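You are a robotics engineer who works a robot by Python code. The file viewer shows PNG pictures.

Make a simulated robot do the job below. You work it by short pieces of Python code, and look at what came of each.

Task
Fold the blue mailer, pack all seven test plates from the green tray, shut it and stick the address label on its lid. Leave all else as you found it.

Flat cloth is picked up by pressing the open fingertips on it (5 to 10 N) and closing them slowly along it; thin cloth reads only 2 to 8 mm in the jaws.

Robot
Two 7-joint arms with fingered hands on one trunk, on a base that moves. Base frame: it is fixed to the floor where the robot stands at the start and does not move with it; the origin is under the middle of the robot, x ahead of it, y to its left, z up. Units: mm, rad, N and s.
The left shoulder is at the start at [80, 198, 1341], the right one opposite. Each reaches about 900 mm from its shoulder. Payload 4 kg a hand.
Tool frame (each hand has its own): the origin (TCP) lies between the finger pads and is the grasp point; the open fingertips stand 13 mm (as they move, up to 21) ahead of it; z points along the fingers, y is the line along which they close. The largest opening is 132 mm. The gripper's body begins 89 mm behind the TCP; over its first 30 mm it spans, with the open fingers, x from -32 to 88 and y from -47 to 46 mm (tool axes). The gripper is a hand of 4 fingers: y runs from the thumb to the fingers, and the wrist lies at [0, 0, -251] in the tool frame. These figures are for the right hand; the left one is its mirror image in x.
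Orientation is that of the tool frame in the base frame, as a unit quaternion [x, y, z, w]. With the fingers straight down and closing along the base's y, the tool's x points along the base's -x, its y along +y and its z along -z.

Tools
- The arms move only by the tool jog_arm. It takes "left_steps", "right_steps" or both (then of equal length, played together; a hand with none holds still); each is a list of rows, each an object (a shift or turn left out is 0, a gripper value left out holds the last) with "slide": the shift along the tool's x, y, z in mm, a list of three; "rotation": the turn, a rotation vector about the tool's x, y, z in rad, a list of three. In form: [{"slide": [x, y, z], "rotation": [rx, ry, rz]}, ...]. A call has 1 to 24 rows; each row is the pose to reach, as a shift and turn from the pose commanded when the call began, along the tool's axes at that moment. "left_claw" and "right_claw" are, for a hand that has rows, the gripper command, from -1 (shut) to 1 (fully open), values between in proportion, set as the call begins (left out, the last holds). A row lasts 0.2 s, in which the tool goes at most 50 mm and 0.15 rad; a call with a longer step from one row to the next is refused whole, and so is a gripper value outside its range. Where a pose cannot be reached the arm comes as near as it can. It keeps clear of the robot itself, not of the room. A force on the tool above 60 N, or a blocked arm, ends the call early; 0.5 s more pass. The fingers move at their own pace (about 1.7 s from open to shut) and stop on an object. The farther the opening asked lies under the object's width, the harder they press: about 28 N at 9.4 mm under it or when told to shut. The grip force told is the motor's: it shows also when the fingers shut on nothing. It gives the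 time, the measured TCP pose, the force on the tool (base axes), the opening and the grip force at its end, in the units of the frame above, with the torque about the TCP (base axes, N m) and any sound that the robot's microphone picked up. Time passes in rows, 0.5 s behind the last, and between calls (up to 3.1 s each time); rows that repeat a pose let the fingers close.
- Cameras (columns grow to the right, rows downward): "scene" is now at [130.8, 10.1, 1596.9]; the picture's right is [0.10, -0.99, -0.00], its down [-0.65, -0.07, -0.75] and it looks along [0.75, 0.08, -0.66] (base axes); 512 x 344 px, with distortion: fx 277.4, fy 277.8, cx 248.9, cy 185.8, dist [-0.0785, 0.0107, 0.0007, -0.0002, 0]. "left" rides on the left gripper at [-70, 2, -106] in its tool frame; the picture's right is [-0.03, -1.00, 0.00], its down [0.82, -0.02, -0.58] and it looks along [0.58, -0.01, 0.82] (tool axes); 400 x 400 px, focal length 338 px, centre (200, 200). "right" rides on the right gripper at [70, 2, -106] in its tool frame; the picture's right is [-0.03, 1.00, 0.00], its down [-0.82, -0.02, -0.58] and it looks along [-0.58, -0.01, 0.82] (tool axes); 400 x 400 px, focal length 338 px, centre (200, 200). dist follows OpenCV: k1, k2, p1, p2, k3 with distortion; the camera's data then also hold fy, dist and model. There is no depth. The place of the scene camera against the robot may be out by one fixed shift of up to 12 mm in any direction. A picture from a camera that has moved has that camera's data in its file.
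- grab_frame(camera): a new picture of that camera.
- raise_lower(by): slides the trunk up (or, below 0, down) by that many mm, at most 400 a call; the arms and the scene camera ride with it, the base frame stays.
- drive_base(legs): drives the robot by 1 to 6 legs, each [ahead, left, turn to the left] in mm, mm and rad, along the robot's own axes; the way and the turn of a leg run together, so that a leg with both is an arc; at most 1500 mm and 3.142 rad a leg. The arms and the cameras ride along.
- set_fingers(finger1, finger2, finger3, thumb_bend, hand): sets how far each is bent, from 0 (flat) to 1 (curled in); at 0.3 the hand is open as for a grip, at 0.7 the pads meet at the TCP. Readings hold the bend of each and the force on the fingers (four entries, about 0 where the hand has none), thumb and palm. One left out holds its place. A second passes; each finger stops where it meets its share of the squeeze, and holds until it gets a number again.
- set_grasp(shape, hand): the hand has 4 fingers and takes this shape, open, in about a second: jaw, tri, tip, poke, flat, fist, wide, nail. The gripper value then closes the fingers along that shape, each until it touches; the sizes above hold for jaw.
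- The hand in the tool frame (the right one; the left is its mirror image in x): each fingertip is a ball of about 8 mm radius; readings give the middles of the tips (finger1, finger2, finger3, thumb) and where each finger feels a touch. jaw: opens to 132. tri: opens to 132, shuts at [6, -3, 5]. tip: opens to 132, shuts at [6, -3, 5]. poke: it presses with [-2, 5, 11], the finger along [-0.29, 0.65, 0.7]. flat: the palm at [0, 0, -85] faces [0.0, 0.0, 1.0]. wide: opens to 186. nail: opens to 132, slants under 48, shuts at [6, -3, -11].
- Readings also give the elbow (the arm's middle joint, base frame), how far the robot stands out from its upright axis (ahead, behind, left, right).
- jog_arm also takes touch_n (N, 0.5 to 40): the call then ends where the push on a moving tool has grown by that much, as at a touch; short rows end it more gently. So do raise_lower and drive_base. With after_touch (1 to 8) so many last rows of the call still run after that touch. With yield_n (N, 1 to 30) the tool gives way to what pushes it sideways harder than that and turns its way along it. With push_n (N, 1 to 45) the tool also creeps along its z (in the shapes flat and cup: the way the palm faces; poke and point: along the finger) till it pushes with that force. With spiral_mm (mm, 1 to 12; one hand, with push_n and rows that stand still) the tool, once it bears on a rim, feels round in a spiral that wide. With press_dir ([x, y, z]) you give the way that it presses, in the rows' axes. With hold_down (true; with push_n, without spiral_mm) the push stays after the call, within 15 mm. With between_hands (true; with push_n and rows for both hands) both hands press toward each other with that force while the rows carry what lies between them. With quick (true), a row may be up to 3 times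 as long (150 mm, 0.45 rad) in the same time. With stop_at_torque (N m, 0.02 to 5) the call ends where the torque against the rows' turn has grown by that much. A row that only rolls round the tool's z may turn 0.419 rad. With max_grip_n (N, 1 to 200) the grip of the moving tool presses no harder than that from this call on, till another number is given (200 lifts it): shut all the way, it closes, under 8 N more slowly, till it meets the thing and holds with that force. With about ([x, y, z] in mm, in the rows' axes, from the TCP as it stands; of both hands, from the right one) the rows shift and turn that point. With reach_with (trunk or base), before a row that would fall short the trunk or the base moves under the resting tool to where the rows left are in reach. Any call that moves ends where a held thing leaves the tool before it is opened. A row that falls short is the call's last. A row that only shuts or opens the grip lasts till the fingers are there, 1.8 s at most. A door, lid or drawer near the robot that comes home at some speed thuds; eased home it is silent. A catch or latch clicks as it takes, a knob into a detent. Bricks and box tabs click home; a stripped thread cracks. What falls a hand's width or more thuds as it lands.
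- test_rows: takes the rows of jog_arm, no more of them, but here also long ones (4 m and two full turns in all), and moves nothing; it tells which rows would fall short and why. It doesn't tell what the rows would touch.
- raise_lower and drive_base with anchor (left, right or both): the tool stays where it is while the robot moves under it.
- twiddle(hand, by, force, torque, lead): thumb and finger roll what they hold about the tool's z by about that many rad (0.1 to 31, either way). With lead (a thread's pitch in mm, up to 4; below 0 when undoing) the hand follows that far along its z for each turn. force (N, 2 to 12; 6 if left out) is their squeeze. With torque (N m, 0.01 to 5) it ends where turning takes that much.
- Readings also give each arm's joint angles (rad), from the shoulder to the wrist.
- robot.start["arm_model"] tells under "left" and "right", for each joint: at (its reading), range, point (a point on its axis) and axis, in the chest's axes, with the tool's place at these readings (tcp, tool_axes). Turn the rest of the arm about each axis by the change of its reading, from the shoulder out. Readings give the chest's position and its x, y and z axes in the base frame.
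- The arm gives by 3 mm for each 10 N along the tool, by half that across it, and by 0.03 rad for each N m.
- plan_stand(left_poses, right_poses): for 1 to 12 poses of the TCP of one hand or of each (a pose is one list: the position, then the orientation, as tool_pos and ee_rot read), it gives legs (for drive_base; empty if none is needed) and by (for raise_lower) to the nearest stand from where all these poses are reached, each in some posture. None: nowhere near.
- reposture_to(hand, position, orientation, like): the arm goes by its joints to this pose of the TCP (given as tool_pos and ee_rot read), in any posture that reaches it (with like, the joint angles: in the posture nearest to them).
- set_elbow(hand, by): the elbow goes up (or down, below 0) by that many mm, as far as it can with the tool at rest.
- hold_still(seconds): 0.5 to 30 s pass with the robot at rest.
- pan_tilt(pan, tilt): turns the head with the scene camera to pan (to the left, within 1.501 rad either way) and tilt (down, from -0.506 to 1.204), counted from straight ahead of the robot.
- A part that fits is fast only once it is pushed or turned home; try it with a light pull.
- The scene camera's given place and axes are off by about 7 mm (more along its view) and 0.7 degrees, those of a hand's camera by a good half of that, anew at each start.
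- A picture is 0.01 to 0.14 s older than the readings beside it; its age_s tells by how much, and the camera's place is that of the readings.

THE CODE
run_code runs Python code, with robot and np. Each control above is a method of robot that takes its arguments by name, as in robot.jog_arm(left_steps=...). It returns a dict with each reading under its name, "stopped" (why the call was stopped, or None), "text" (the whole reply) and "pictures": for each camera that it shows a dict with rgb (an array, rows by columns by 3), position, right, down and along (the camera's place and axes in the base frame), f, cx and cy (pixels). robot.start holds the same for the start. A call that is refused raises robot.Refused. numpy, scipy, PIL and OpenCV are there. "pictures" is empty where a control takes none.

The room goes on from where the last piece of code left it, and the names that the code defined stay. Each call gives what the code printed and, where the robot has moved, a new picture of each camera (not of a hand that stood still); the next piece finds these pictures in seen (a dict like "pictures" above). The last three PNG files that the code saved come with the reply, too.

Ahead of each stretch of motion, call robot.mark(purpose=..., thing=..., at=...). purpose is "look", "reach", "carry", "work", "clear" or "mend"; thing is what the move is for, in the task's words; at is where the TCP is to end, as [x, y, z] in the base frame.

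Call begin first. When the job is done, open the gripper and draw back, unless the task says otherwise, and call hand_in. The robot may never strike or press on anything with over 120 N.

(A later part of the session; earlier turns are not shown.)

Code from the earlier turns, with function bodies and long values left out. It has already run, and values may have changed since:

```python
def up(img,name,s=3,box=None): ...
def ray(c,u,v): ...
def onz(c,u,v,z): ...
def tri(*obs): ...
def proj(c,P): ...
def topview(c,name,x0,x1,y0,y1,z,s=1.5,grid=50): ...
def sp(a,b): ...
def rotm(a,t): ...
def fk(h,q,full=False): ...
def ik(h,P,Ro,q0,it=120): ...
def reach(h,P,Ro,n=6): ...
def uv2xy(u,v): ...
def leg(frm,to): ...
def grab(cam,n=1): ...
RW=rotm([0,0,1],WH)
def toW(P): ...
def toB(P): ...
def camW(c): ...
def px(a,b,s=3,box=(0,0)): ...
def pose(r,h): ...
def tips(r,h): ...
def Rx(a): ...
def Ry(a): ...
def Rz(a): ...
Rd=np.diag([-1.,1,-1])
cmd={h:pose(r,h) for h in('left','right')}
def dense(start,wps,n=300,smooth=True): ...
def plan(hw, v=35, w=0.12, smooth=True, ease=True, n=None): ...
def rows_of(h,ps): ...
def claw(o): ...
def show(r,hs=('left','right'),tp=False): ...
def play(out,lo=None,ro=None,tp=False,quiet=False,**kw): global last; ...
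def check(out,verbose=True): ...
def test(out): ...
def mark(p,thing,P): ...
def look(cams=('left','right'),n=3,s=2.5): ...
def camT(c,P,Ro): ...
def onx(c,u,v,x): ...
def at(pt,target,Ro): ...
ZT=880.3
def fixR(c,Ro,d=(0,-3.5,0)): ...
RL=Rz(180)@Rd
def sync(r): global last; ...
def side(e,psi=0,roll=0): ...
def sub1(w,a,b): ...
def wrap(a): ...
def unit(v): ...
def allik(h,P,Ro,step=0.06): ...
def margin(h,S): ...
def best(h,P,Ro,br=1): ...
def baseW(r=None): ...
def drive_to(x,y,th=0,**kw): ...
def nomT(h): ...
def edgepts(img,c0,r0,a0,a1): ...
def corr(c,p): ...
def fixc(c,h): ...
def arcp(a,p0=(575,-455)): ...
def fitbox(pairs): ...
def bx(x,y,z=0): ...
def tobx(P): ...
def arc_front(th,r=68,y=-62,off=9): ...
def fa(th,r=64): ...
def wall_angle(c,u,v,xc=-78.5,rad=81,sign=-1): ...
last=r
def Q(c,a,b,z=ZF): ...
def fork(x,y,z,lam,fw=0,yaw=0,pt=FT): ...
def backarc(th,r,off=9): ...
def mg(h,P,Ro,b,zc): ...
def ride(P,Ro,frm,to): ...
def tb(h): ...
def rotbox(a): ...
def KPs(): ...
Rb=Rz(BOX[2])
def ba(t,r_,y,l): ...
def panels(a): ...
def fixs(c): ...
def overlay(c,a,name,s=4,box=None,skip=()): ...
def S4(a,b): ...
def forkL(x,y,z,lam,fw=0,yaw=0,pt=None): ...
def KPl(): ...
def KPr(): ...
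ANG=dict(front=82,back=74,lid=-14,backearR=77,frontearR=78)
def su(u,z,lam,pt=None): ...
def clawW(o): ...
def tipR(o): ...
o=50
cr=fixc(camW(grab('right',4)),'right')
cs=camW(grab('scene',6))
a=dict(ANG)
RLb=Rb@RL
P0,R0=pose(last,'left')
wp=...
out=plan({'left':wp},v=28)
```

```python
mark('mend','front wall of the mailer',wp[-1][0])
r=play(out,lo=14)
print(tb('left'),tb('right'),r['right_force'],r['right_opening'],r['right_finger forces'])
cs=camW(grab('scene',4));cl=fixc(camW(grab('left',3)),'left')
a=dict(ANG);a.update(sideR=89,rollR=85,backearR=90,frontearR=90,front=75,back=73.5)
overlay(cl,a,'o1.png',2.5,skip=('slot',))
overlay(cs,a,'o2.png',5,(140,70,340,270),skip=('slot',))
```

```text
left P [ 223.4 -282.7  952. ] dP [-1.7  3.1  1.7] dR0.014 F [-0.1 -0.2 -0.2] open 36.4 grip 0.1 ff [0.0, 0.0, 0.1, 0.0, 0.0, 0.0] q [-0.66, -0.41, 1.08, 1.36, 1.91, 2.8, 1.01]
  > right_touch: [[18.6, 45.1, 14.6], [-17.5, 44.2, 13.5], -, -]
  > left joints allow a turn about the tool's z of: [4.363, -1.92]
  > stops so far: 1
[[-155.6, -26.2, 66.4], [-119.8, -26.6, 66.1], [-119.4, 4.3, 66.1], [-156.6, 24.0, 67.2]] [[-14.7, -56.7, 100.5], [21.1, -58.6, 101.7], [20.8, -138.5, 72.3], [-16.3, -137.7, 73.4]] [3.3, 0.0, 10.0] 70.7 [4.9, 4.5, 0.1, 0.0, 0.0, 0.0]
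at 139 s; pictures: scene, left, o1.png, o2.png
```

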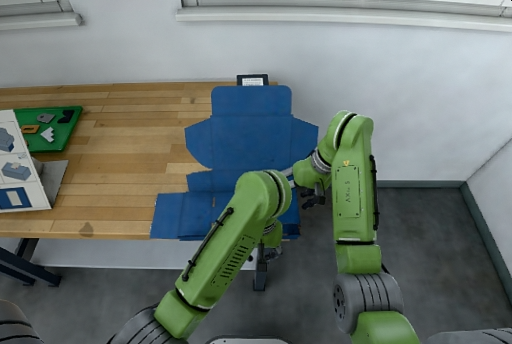

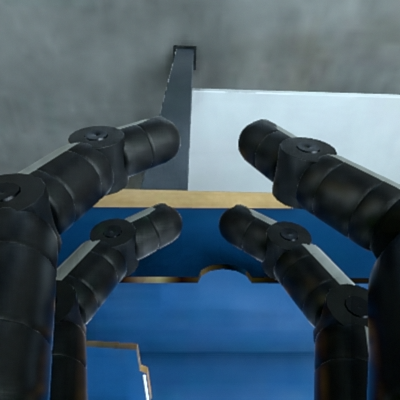

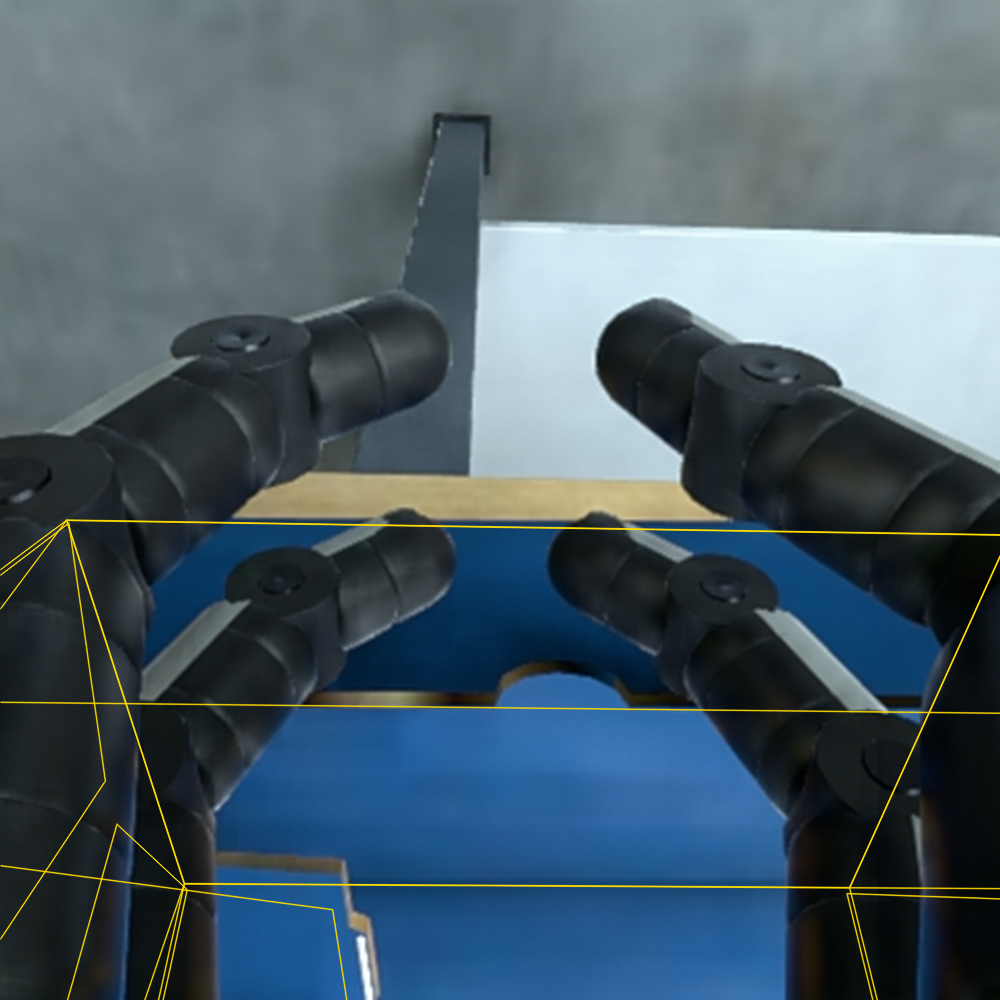

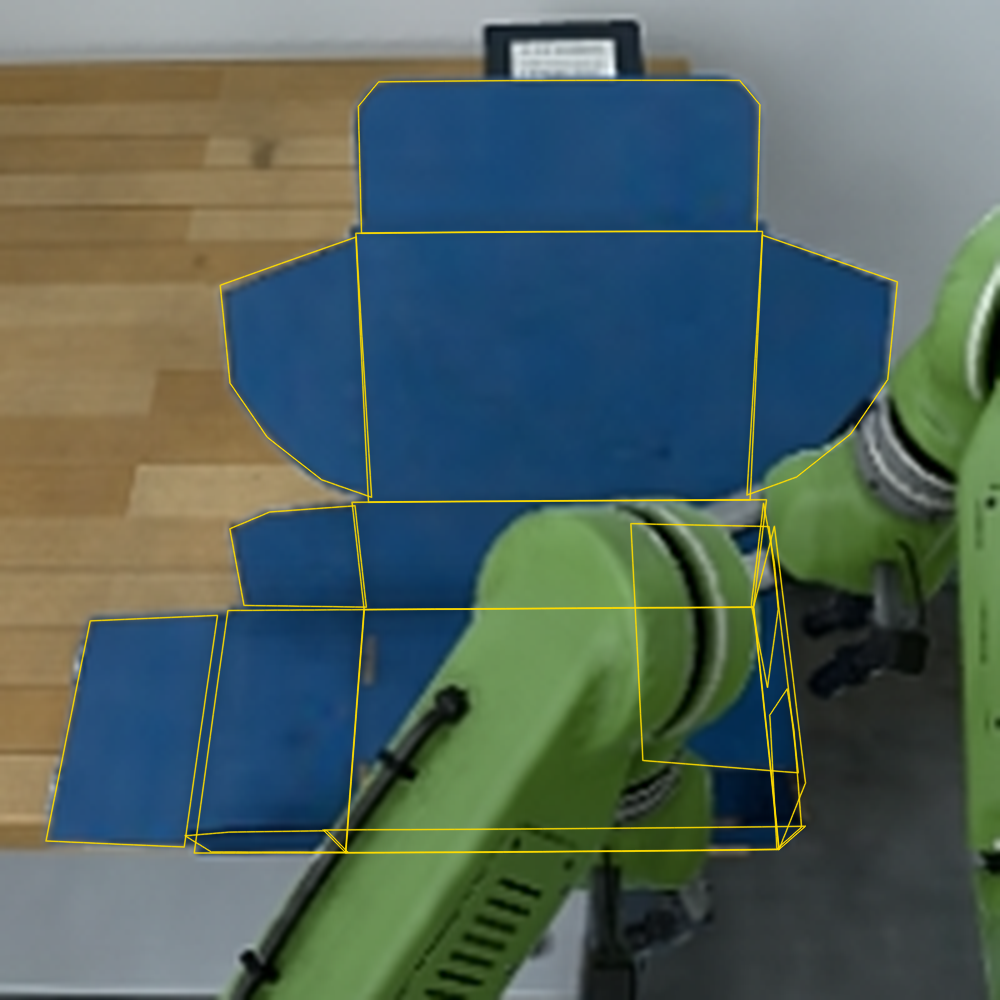

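```python
cmd['left']=(pose(last,'left')[0],cmd['left'][1])
wp=[(bx(-118,-13,69),RLb),(bx(-109,-13,68),RLb)]
out=plan({'left':wp},v=10,ease=False)
mark('mend','front wall of the mailer',wp[-1][0])
r=play(out,touch_n=7)
cl=fixc(camW(grab('left',2)),'left')
a.update(front=88);overlay(cl,a,'o1.png',2.5,skip=('slot',))
print(tb('left'),tb('right'),r['right_force'])
Rh=Rb@Ry(-10)@Rx(-18)@RL
wp=[(bx(-120,-8,105),RLb),(bx(-70,70,185),Rb@Ry(-3)@Rx(-6)@RL),(bx(60,160,245),Rb@Ry(-8)@Rx(-15)@RL),(bx(170,172,248),Rh),(bx(208,170,222),Rh),(bx(212,168,183),Rh)]
out=plan({'left':wp},v=42);check(out);test(out)
```

```text
left P [ 250.1 -283.8  948.2] dP [-2.  -0.5 -0.1] dR0.013 F [-5.1  0.2  1.7] open 13.3 grip 0.0 ff [0.0, 2.1, 2.8, 0.1, 0.1, 0.0] q [-0.62, -0.3, 1.01, 1.31, 1.94, 2.76, 1.0]
  > left_touch: [-, [25.7, 31.8, -12.2], [25.9, -33.3, -12.6], -]
  > right_touch: [[20.4, 42.7, 14.2], [-17.1, 42.4, 15.3], -, -]
  > left joints allow a turn about the tool's z of: [4.363, -2.094]
  > stops so far: 1
[[-129.9, -28.7, 61.2], [-93.2, -28.2, 62.3], [-92.8, 2.7, 62.3], [-129.2, 1.2, 62.1]] [[-14.0, -62.4, 101.8], [22.0, -61.0, 101.4], [21.1, -141.8, 72.7], [-16.0, -140.9, 73.8]] [-1.8, -2.0, 11.2]
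left 14 rows, worst ik 14.1 q end [0.08, 0.77, 0.49, 0.67, 2.69, 2.21, 0.79]
left hand would fall short: row 5, 6, 7 (row 5: joint 3, 6 at its end (1 is at the shoulder); short by 31.0 mm and 0.035 rad; another posture of the arm reaches the last pose; with reach_with the robot looks for a place from which the rows are in reach)
left fingertips at the last pose, as now bent (base frame): [[712.0, 114.0, 1054.0], [721.0, 79.0, 1061.0], [750.0, 85.0, 1052.0], [740.0, 119.0, 1045.0]]
at 140 s; pictures: scene, left, o1.png
```

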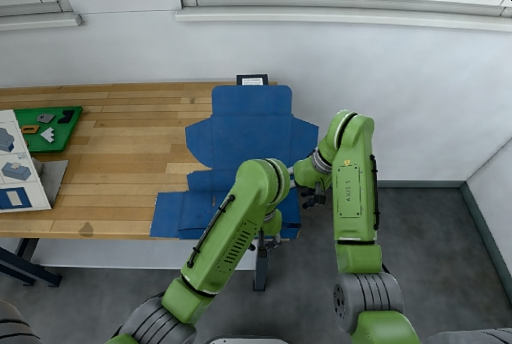

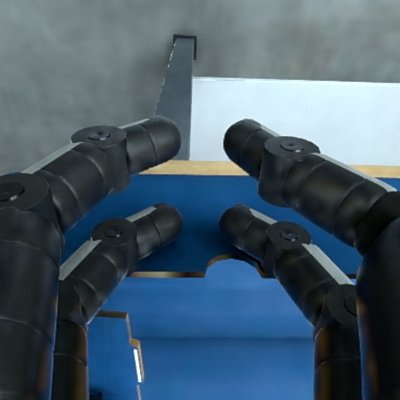

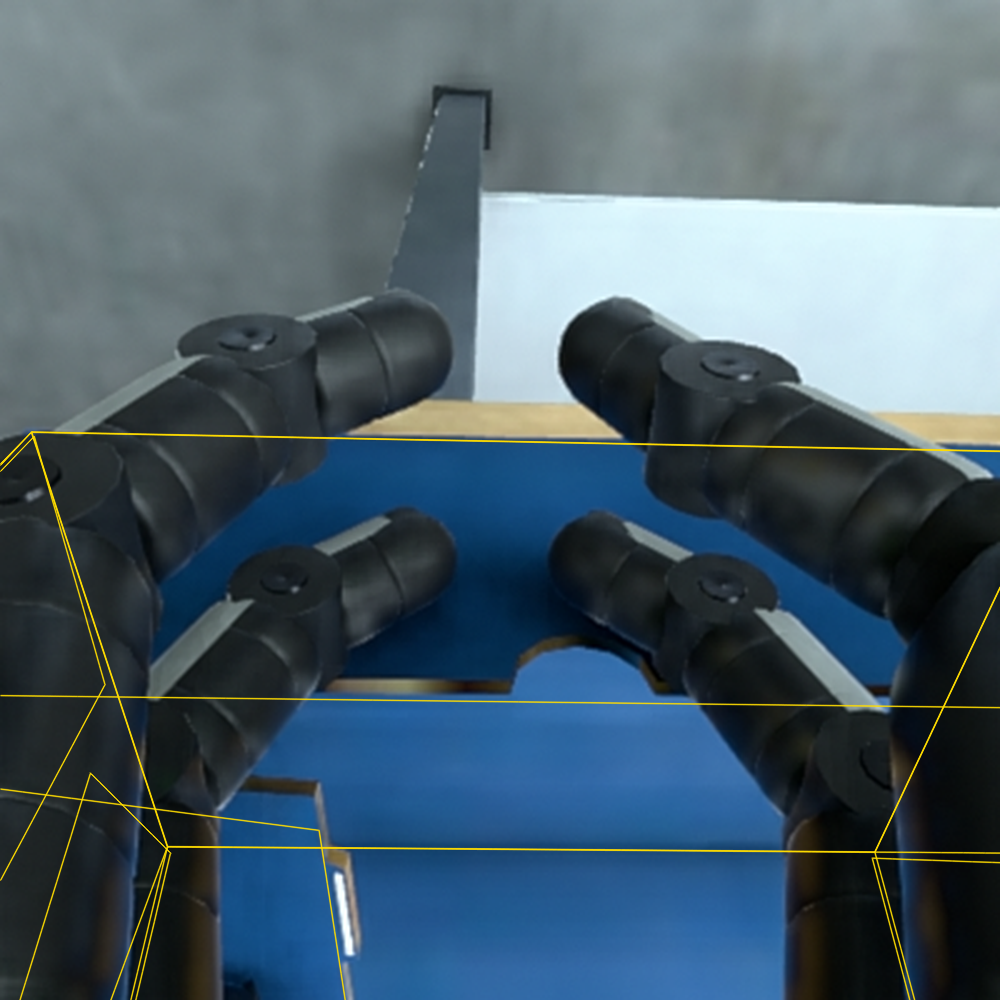

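```python
for z in (90,95,100,105): print(z,tobx(Q(cl,322,783,ZT+z)).round(1),tobx(Q(cl,230,778,ZT+z)).round(1),tobx(Q(cl,347,852,ZT+z)).round(1),tobx(Q(cl,360,955,ZT+z)).round(1))
Rh=Rb@Ry(-12)@Rx(-16)@RL
wp=[(bx(-120,-8,103),Rb@Ry(-3)@RL),(bx(-50,65,160),Rb@Ry(-20)@Rx(-2)@RL),(bx(70,155,232),Rb@Ry(-28)@Rx(-8)@RL),(bx(170,172,244),Rb@Ry(-18)@Rx(-14)@RL),(bx(210,170,220),Rh),(bx(214,168,183),Rh)]
out=plan({'left':wp},v=42);check(out);test(out)
q=np.array(last['left_joint angles']);cp=toW(last['chest position']);Rc=RW.T@np.array(last['chest axes']).T
for P,Ro in out['left']+[(bx(x,168,188),Rb@Ry(-f)@Rx(-16)@RL) for x,f in((180,14),(150,17),(120,20))]:
    q,ep,er=ik('left',Rc.T@(P-cp),Rc.T@Ro,q);print(tobx(P).round(),np.round(q,2),round(ep,1))
```

```text
90 [-72.5 -39.6  90. ] [-73.4 -53.   90. ] [-55.2 -37.2  90. ] [-23.5 -37.2  90. ]
95 [-79.1 -38.2  95. ] [-80.  -50.7  95. ] [-62.9 -35.9  95. ] [-33.2 -35.9  95. ]
100 [-85.8 -36.8 100. ] [-86.6 -48.5 100. ] [-70.6 -34.7 100. ] [-43.  -34.7 100. ]
105 [-92.4 -35.4 105. ] [-93.2 -46.2 105. ] [-78.4 -33.4 105. ] [-52.7 -33.4 105. ]
left 14 rows, worst ik 0.1 q end [0.06, 0.73, 0.49, 0.74, 2.66, 2.2, 0.8]
every row is in reach
left fingertips at the last pose, as now bent (base frame): [[713.0, 111.0, 1053.0], [722.0, 78.0, 1061.0], [751.0, 83.0, 1053.0], [741.0, 117.0, 1045.0]]
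[-117.  -11.   88.] [-0.6 -0.4  1.1  1.3  1.9  2.8  1. ] 0.0
[-116.   -1.  116.] [-0.6 -0.5  1.2  1.4  1.8  2.8  0.9] 0.0
[-93.  24. 136.] [-0.6 -0.5  1.2  1.5  1.9  2.7  0.9] 0.0
[-62.  54. 152.] [-0.5 -0.5  1.1  1.6  1.9  2.6  0.9] 0.0
[-36.  78. 171.] [-0.4 -0.4  1.1  1.6  2.   2.6  0.8] 0.0
[ -9. 103. 191.] [-0.3 -0.4  1.1  1.6  2.1  2.6  0.8] 0.0
[ 18. 127. 210.] [-0.2 -0.3  1.1  1.6  2.1  2.6  0.7] 0.0
[ 47. 146. 225.] [-0.1 -0.2  1.1  1.5  2.2  2.5  0.7] 0.0
[ 80. 158. 234.] [-0.  -0.1  1.1  1.4  2.3  2.5  0.7] 0.0
[118. 167. 240.] [0.  0.1 1.  1.2 2.4 2.5 0.6] 0.0
[158. 172. 244.] [0.1 0.4 0.9 1.  2.4 2.5 0.7] 0.1
[196. 171. 235.] [0.1 0.6 0.7 0.8 2.5 2.4 0.7] 0.1
[213. 169. 205.] [0.1 0.8 0.5 0.7 2.6 2.3 0.8] 0.0
[214. 168. 183.] [0.1 0.7 0.5 0.7 2.7 2.2 0.8] 0.0
[180. 168. 188.] [0.1 0.5 0.7 0.9 2.6 2.3 0.7] 0.1
[150. 168. 188.] [0.1 0.3 0.8 1.1 2.6 2.4 0.7] 0.0
[120. 168. 188.] [0.1 0.2 0.8 1.2 2.5 2.4 0.7] 0.0
at 140 s; pictures: scene
```

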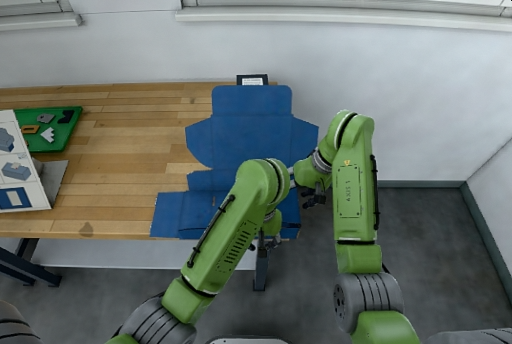

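```python
mark('mend','back wall of the mailer',wp[-1][0])
r=play(out)
print(tb('left'),tb('right'),r['right_force'],r['right_opening'],r['right_finger forces'])
cs=camW(grab('scene',4));cl=fixc(camW(grab('left',3)),'left')
a.update(sideR=89,rollR=85,front=82,back=73.5)
overlay(cl,a,'o1.png',2.5,skip=('slot',))
overlay(cs,a,'o2.png',5,(140,70,340,270),skip=('slot',))
```

```text
left P [ 572.4  -94.9 1059. ] dP [ 0.1  2.6 -4.3] dR0.017 F [-0.   0.3 -0.9] open 13.2 grip 0.2 ff [0.0, 0.0, 0.0, 0.0, 0.0, 0.0] q [0.06, 0.74, 0.45, 0.78, 2.64, 2.23, 0.79]
  > right_touch: [[17.7, 44.7, 13.9], [-19.4, 44.9, 14.3], -, -]
  > left joints allow a turn about the tool's z of: [3.84, -2.094]
  > stops so far: 1
[[196.2, 154.0, 172.7], [232.0, 155.0, 181.1], [233.0, 183.1, 172.8], [198.3, 183.0, 165.5]] [[-15.3, -60.1, 99.9], [21.1, -59.0, 100.3], [20.5, -141.8, 70.7], [-16.1, -141.6, 69.5]] [-3.9, -1.4, 8.7] 70.8 [8.2, 1.0, 0.1, 0.1, 0.0, 0.0]
at 144 s; pictures: scene, left, o1.png, o2.png
```

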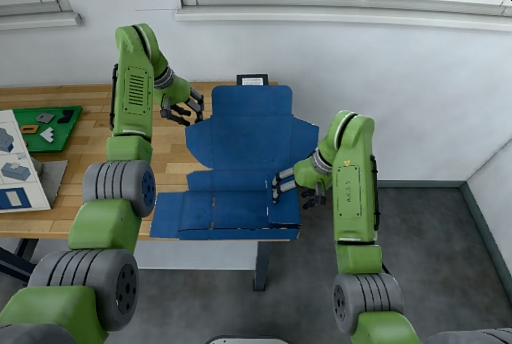

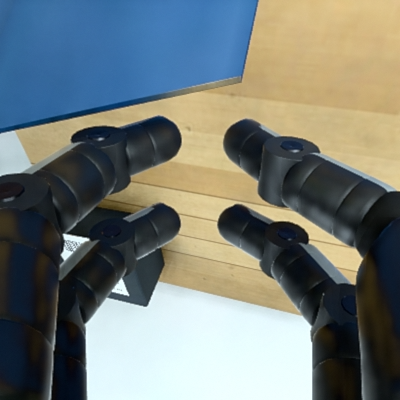

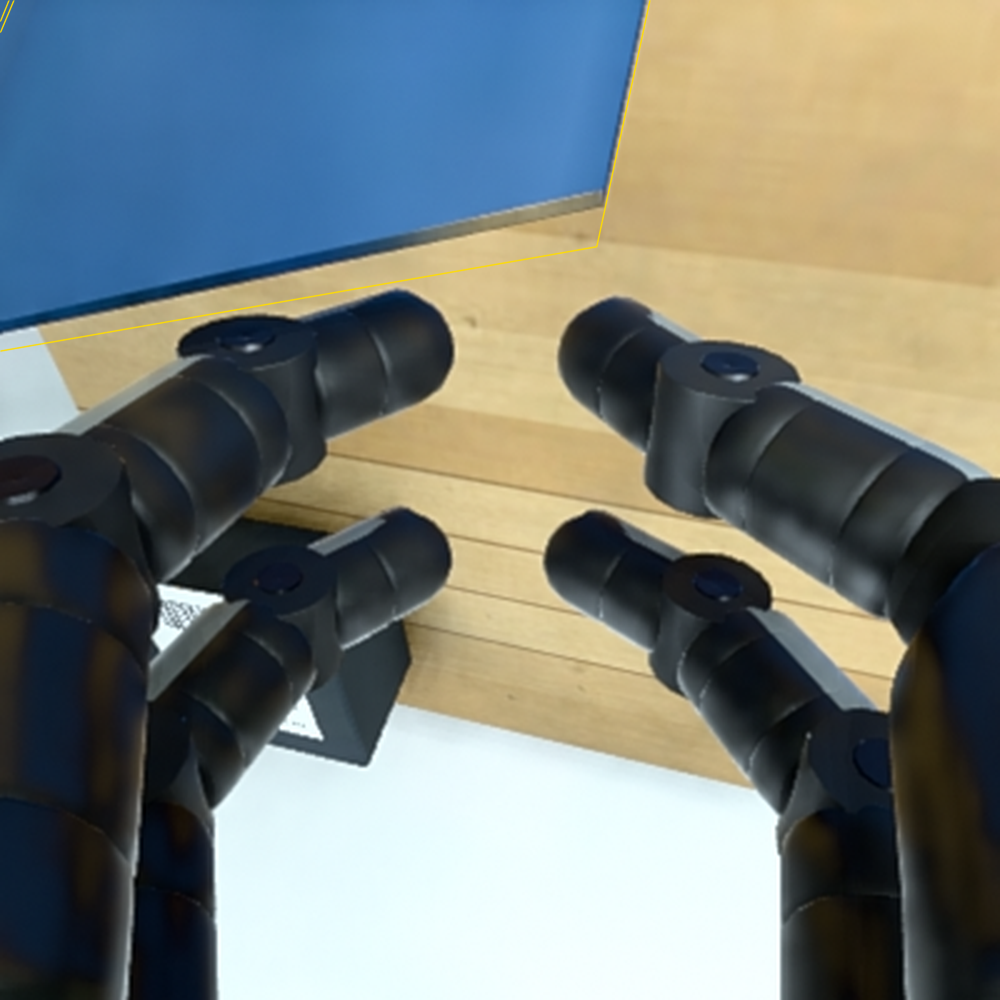

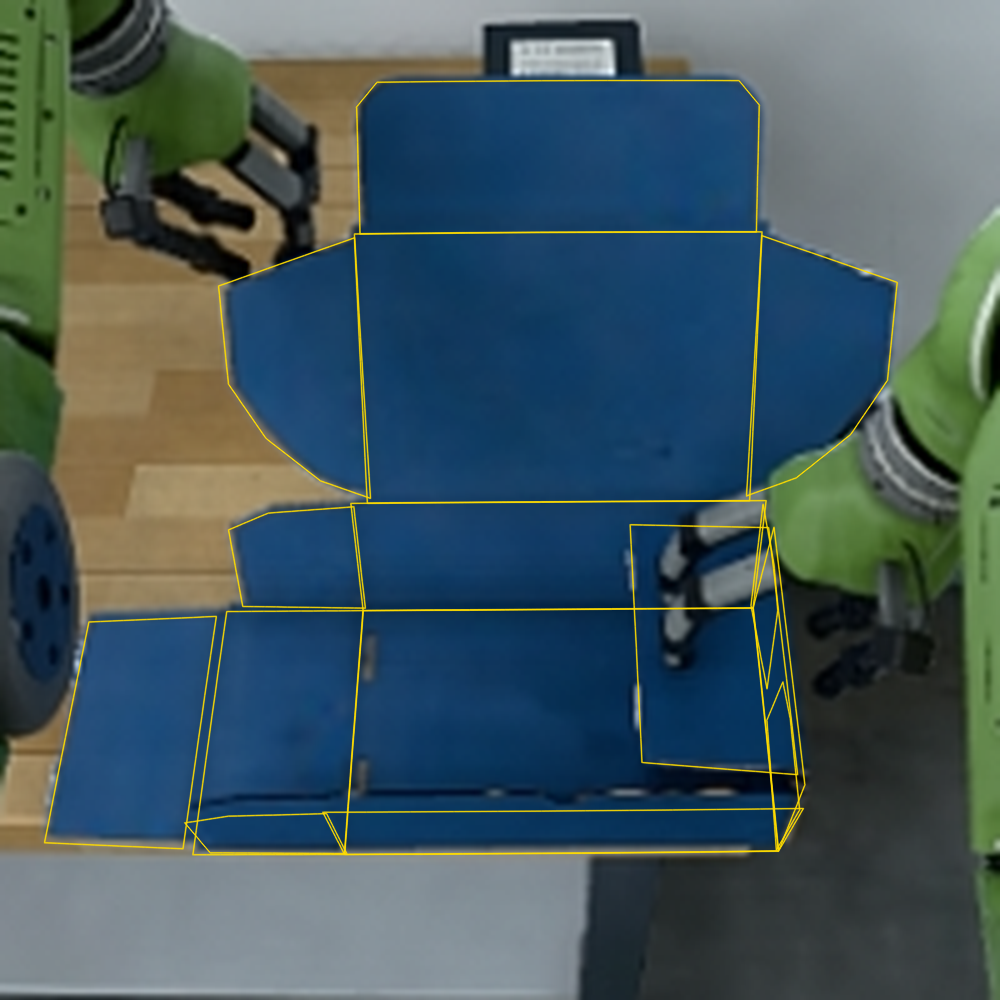

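```python
wp=[(bx(180,163,186),Rb@Ry(-14)@Rx(-16)@RL),(bx(135,162,194),Rb@Ry(-18)@Rx(-16)@RL)]
out=plan({'left':wp},v=14);check(out)
mark('mend','back wall of the mailer',wp[-1][0])
r=play(out)
print(tb('left'),tb('right'),RW.T@r['right_force'],r['right_opening'],r['right_finger forces'])
cs=camW(grab('scene',4));cr=fixc(camW(grab('right',3)),'right')
a.update(sideR=89,rollR=90,front=86,back=86,lid=-4)
overlay(cr,a,'o1.png',2.5,skip=('slot',))
overlay(cs,a,'o2.png',5,(140,70,340,270),skip=('slot',))
```

```text
left 7 rows, worst ik 0.1 q end [0.06, 0.27, 0.78, 1.17, 2.51, 2.45, 0.68]
left P [ 493.5 -104.  1071.6] dP [ 0.1  0.8 -2.7] dR0.012 F [0.6 0.4 0.7] open 13.5 grip 0.0 ff [0.9, 0.0, 0.1, 0.0, 0.0, 0.0] q [0.06, 0.27, 0.77, 1.17, 2.5, 2.45, 0.69]
  > left_touch: [[-26.5, 40.6, -29.7], -, -, -]
  > right_touch: [[18.3, 44.7, 14.2], [-19.8, 44.6, 14.3], -, -]
  > left joints allow a turn about the tool's z of: [3.84, -2.443]
  > stops so far: 1
[[118.4, 146.4, 185.5], [152.6, 147.2, 195.7], [154.5, 175.2, 187.4], [120.8, 175.1, 176.4]] [[-15.7, -59.9, 101.5], [20.8, -60.0, 100.5], [20.4, -141.8, 71.2], [-16.2, -141.7, 70.0]] [-0.6 -3.1  8.4] 71.1 [6.0, 2.4, 0.0, 0.0, 0.0, 0.0]
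at 146 s; pictures: scene, left, o1.png, o2.png
```

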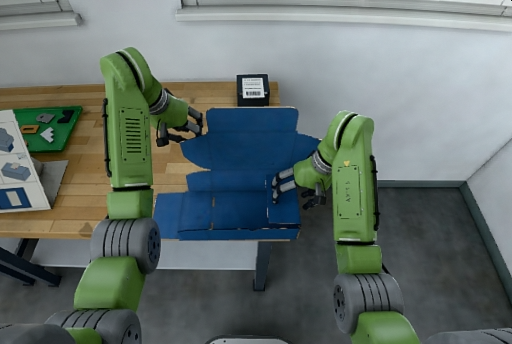

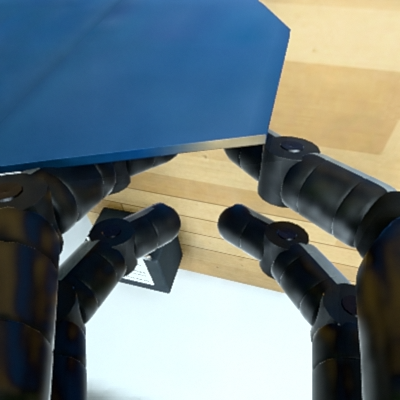

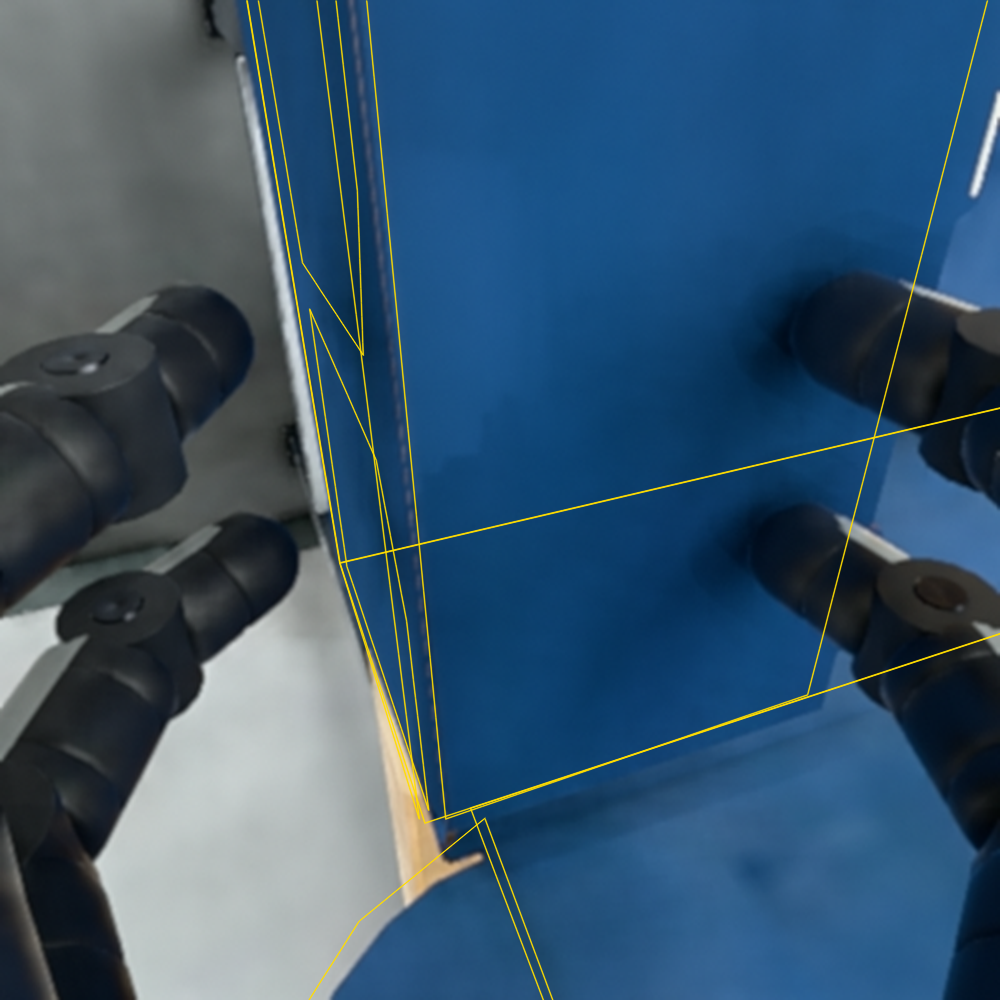

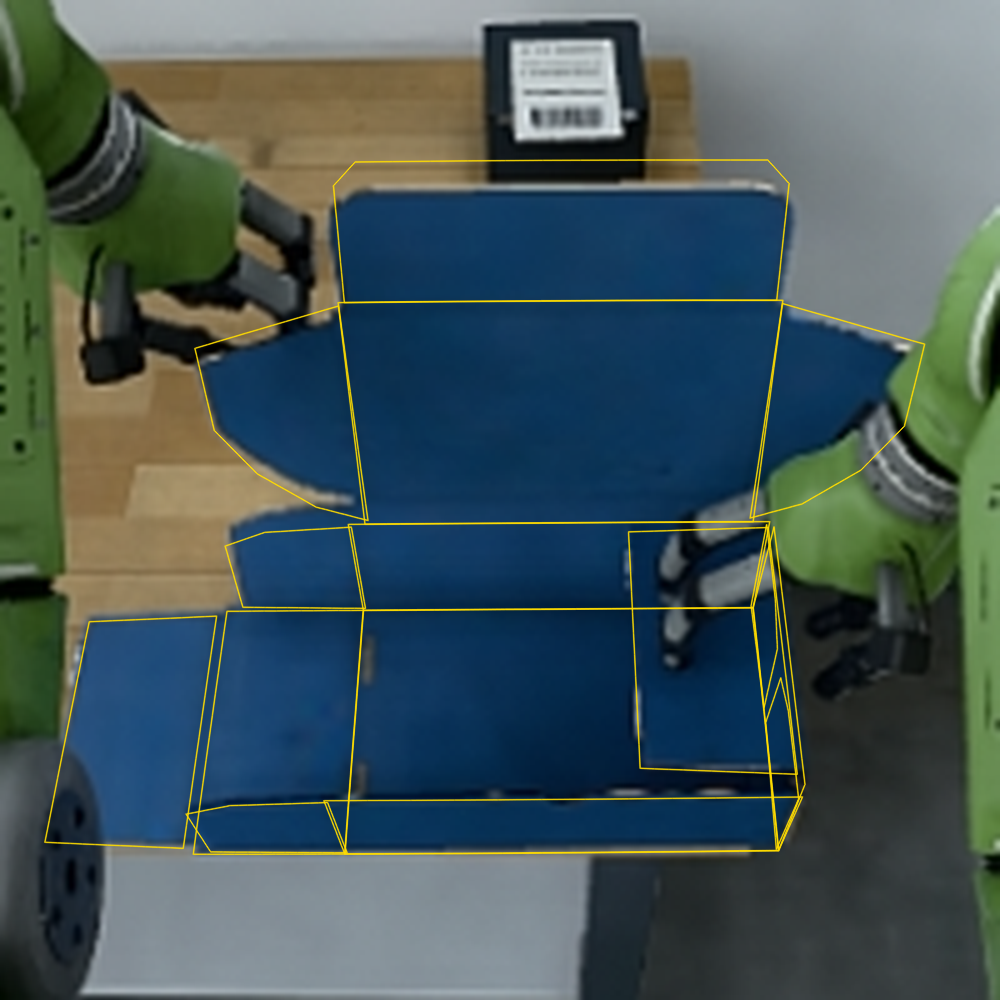

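```python
P0,R0=cmd['right'];print(tobx(P0),tobx(pose(last,'right')[0]))
wp=[(P0+Rb@np.array([0,1.5,8]),R0)]
out=plan({'right':wp},v=4,ease=False)
mark('mend','back wall of the mailer',wp[-1][0])
r=play(out)
print(tb('left'),tb('right'),RW.T@r['left_force'],r['left_finger forces'])
cs=camW(grab('scene',4));cr=fixc(camW(grab('right',3)),'right')
a.update(sideR=89,rollR=82,front=84,back=80,lid=4)
overlay(cr,a,'o1.png',2.5,skip=('slot',))
overlay(cs,a,'o2.png',5,(140,70,340,270),skip=('slot',))
```

```text
[   0.4 -100.2   90.8] [   2.7 -102.5   90.5]
right P [ 361.9 -368.6  975.6] dP [-0.8 -1.2 -3.5] dR0.020 F [0.9 0.4 1.9] open 70.6 grip 0.1 ff [0.0, 0.5, 0.1, 0.1, 0.0, 0.1] q [-0.02, -0.14, 0.96, 1.22, 2.39, 2.68, 0.61]
  > right_touch: [-, [-18.3, 44.7, 13.9], -, -]
  > right joints allow a turn about the tool's z of: [2.443, -3.84]
  > stops so far: 1
[[118.4, 146.4, 185.4], [152.6, 147.3, 195.5], [154.5, 175.4, 187.3], [120.8, 175.2, 176.4]] [[-18.8, -57.6, 104.7], [17.6, -57.3, 104.8], [17.2, -139.5, 76.4], [-19.4, -139.4, 75.2]] [ 0.6 -0.   1.1] [0.2, 0.1, 0.1, 0.0, 0.0, 0.0]
at 147 s; pictures: scene, right, o1.png, o2.png
```

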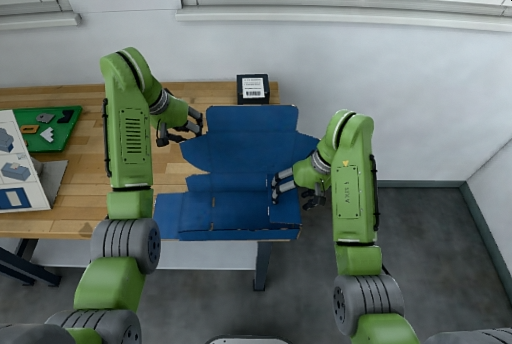

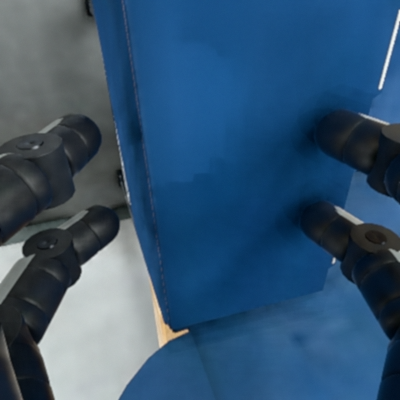

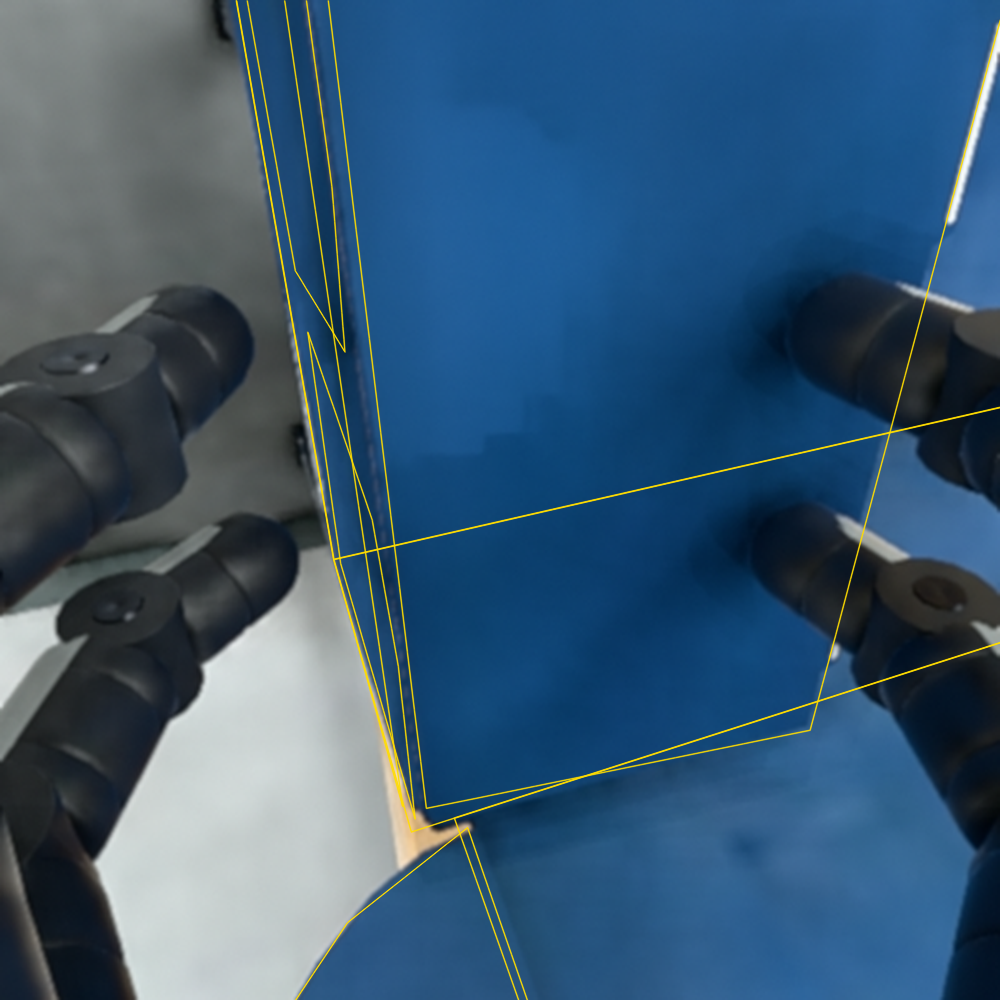

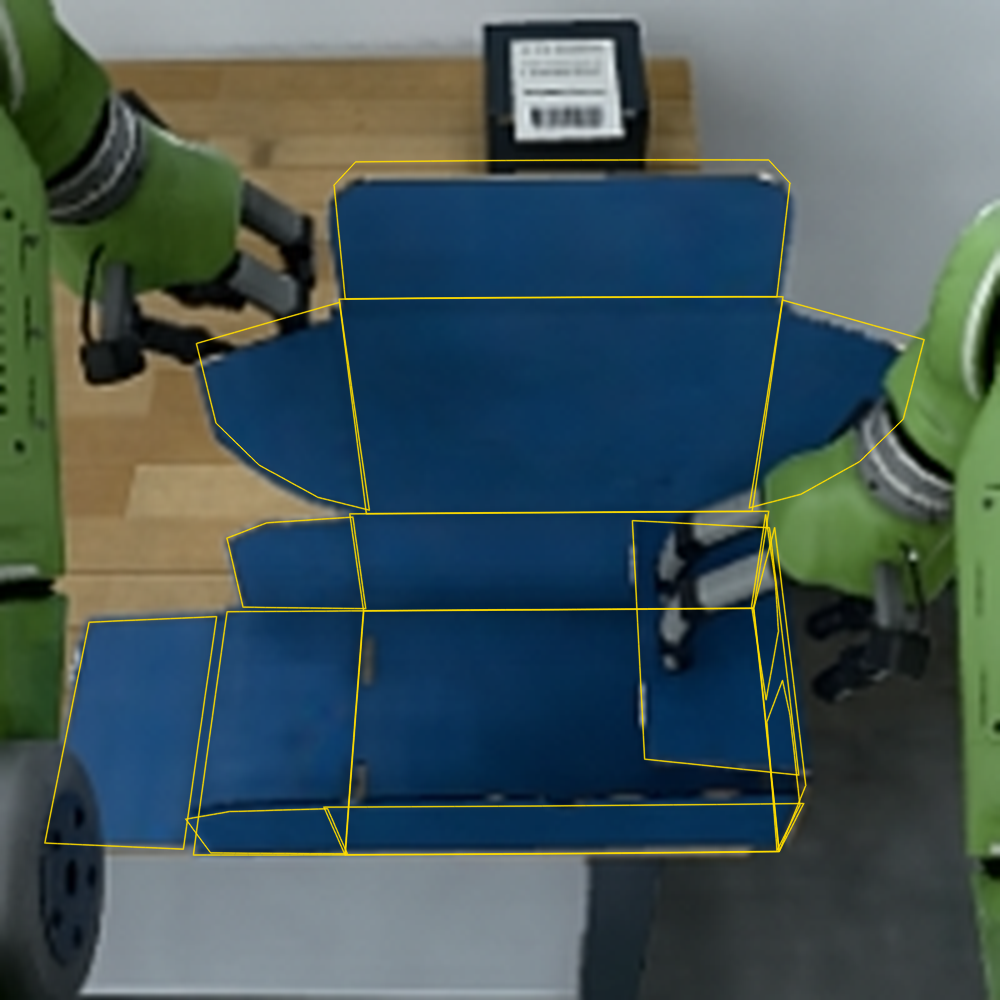

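```python
wp=[(bx(113,162,196),Rb@Ry(-20)@Rx(-16)@RL)]
out=plan({'left':wp},v=9,ease=False)
mark('work','back wall of the mailer',wp[-1][0])
r=play(out)
o=50
wp=[su(-53,94,21,tipR(o)),su(-52,76,16,tipR(o)),su(-54,55,10,tipR(o))]
out=plan({'right':wp},v=8,ease=False);check(out)
mark('work','right side wall of the mailer',wp[-1][0])
r=play(out,touch_n=10)
print(tb('right'),tb('left'))
cr=fixc(camW(grab('right',4)),'right');cs=camW(grab('scene',6))
a.update(sideR=88,rollR=135,front=86,back=86,lid=8)
overlay(cr,a,'o1.png',2.5,skip=('slot','dust','lid','tuck','floor'))
overlay(cs,a,'o2.png',5,(140,70,340,270),skip=('slot',))
```

```text
left P [ 471.5 -104.8 1072.3] dP [ 0.1  0.2 -4. ] dR0.017 F [-0.1 -0.2  0.2] open 13.1 grip 0.0 ff [0.3, 0.1, 0.1, 0.1, 0.0, 0.0] q [0.06, 0.16, 0.83, 1.28, 2.48, 2.49, 0.67]
  > right_touch: [-, [-18.1, 45.4, 13.3], -, -]
  > left joints allow a turn about the tool's z of: [3.84, -2.443]
  > stops so far: 1
right 6 rows, worst ik 0.1 q end [-0.12, -0.11, 0.85, 1.22, 2.32, 2.53, 0.74]
right P [ 360.8 -370.8  930.4] dP [-1.6 -3.3 -3.9] dR0.021 F [0.1 0.1 2.2] open 70.7 grip 0.1 ff [0.2, 1.2, 0.0, 0.0, 0.0, 0.0] q [-0.12, -0.12, 0.86, 1.22, 2.29, 2.54, 0.73]
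  > right_touch: [-, [-19.2, 38.1, 9.3], -, -]
  > right joints allow a turn about the tool's z of: [2.443, -4.014]
  > stops so far: 1
[[-19.1, -58.5, 51.0], [16.7, -58.8, 50.9], [15.9, -144.5, 38.7], [-20.7, -144.5, 37.7]] [[96.9, 146.0, 185.6], [130.9, 146.9, 196.8], [132.9, 175.0, 188.6], [99.6, 174.8, 176.7]]
at 151 s; pictures: scene, right, left, o1.png, o2.png
```

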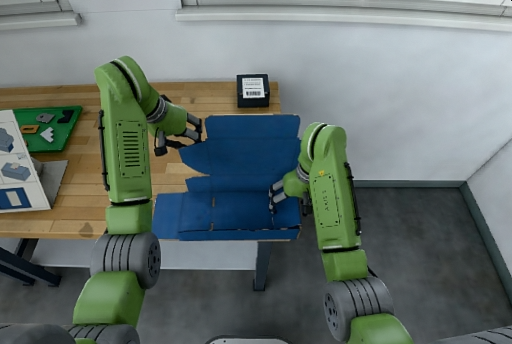

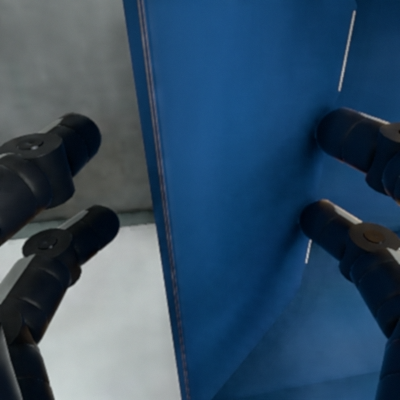

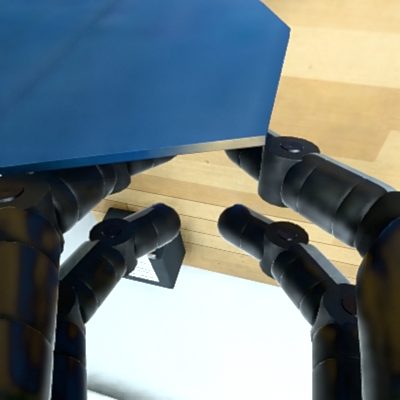

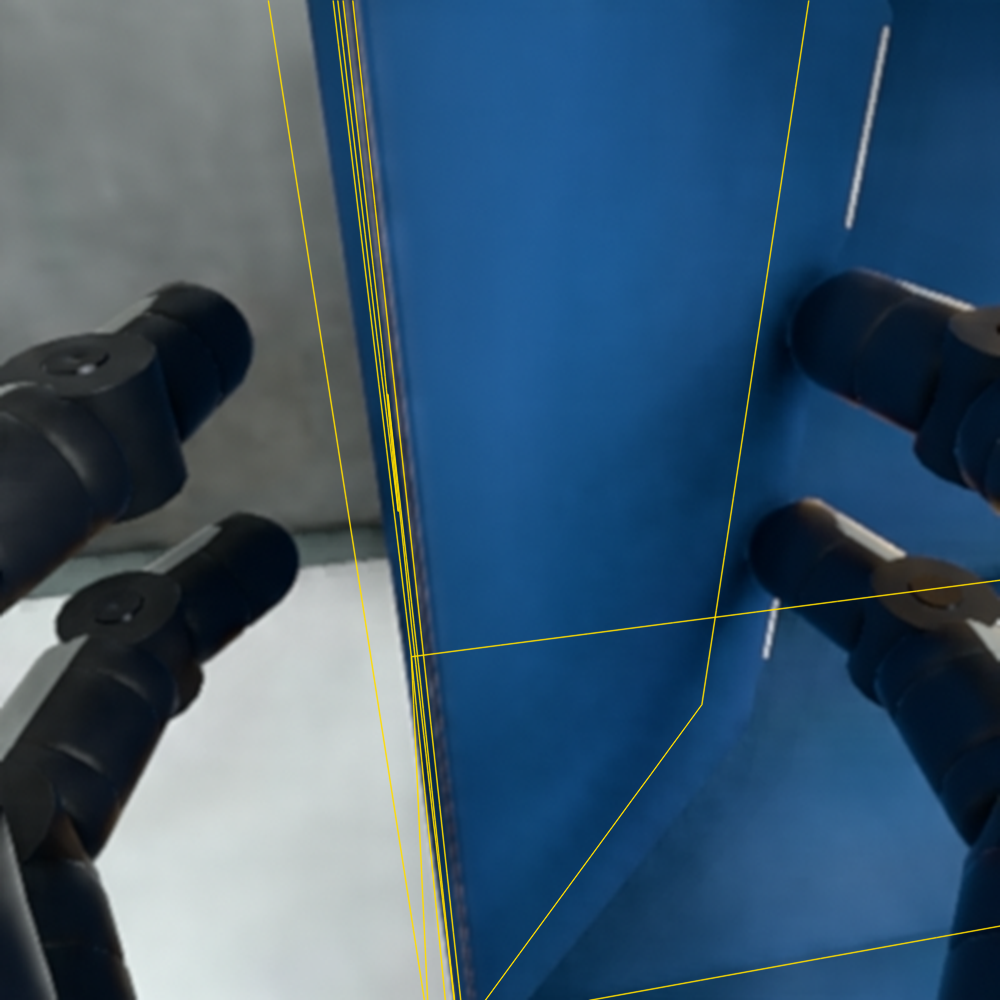

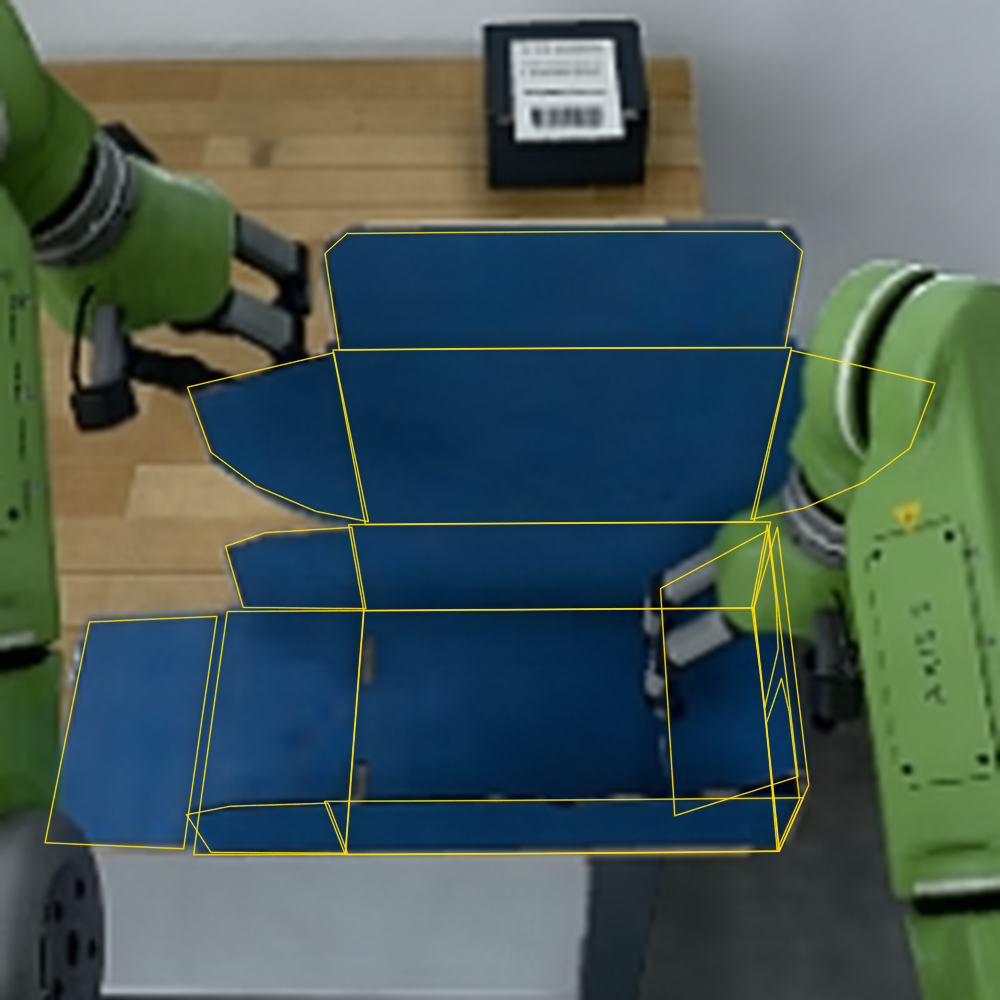

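```python
cmd['right']=(pose(last,'right')[0],cmd['right'][1])
Rv=Rb@Rd
wp=[(bx(0,-116,31),Rv)]
out=plan({'right':wp},v=13,w=0.1,ease=False);print(len(out['right']))
out['right']+= [out['right'][-1]]*2
mark('work','right side wall of the mailer',wp[-1][0])
r=play(out,ro=0,max_grip_n=28)
print(tb('right'),tb('left'))
cr=fixc(camW(grab('right',4)),'right');cs=camW(grab('scene',6))
a.update(sideR=90,rollR=180,front=86,back=86,lid=8)
overlay(cr,a,'o1.png',2.5,skip=('dust','lid','tuck'))
overlay(cs,a,'o2.png',5,(140,70,340,270),skip=('slot',))
```

```text
2
right P [ 363.8 -384.6  912.7] dP [1.1 0.1 1.4] dR0.026 F [-0.3  0.6  1.1] open 49.1 grip 0.0 ff [0.8, 0.4, 0.0, 0.0, 0.0, 0.1] q [-0.19, -0.1, 0.84, 1.18, 2.14, 2.48, 0.77]
  > right_touch: [[17.9, 37.9, 8.5], [-19.6, 40.1, 9.0], -, -]
  > right joints allow a turn about the tool's z of: [2.443, -4.014]
  > stops so far: 1
[[-17.0, -71.2, 26.8], [19.3, -70.1, 25.7], [20.0, -144.0, 27.6], [-18.7, -142.9, 27.8]] [[97.0, 146.6, 186.3], [130.9, 147.5, 197.5], [133.0, 175.6, 189.3], [99.6, 175.4, 177.4]]
at 153 s; pictures: scene, right, o1.png, o2.png
```

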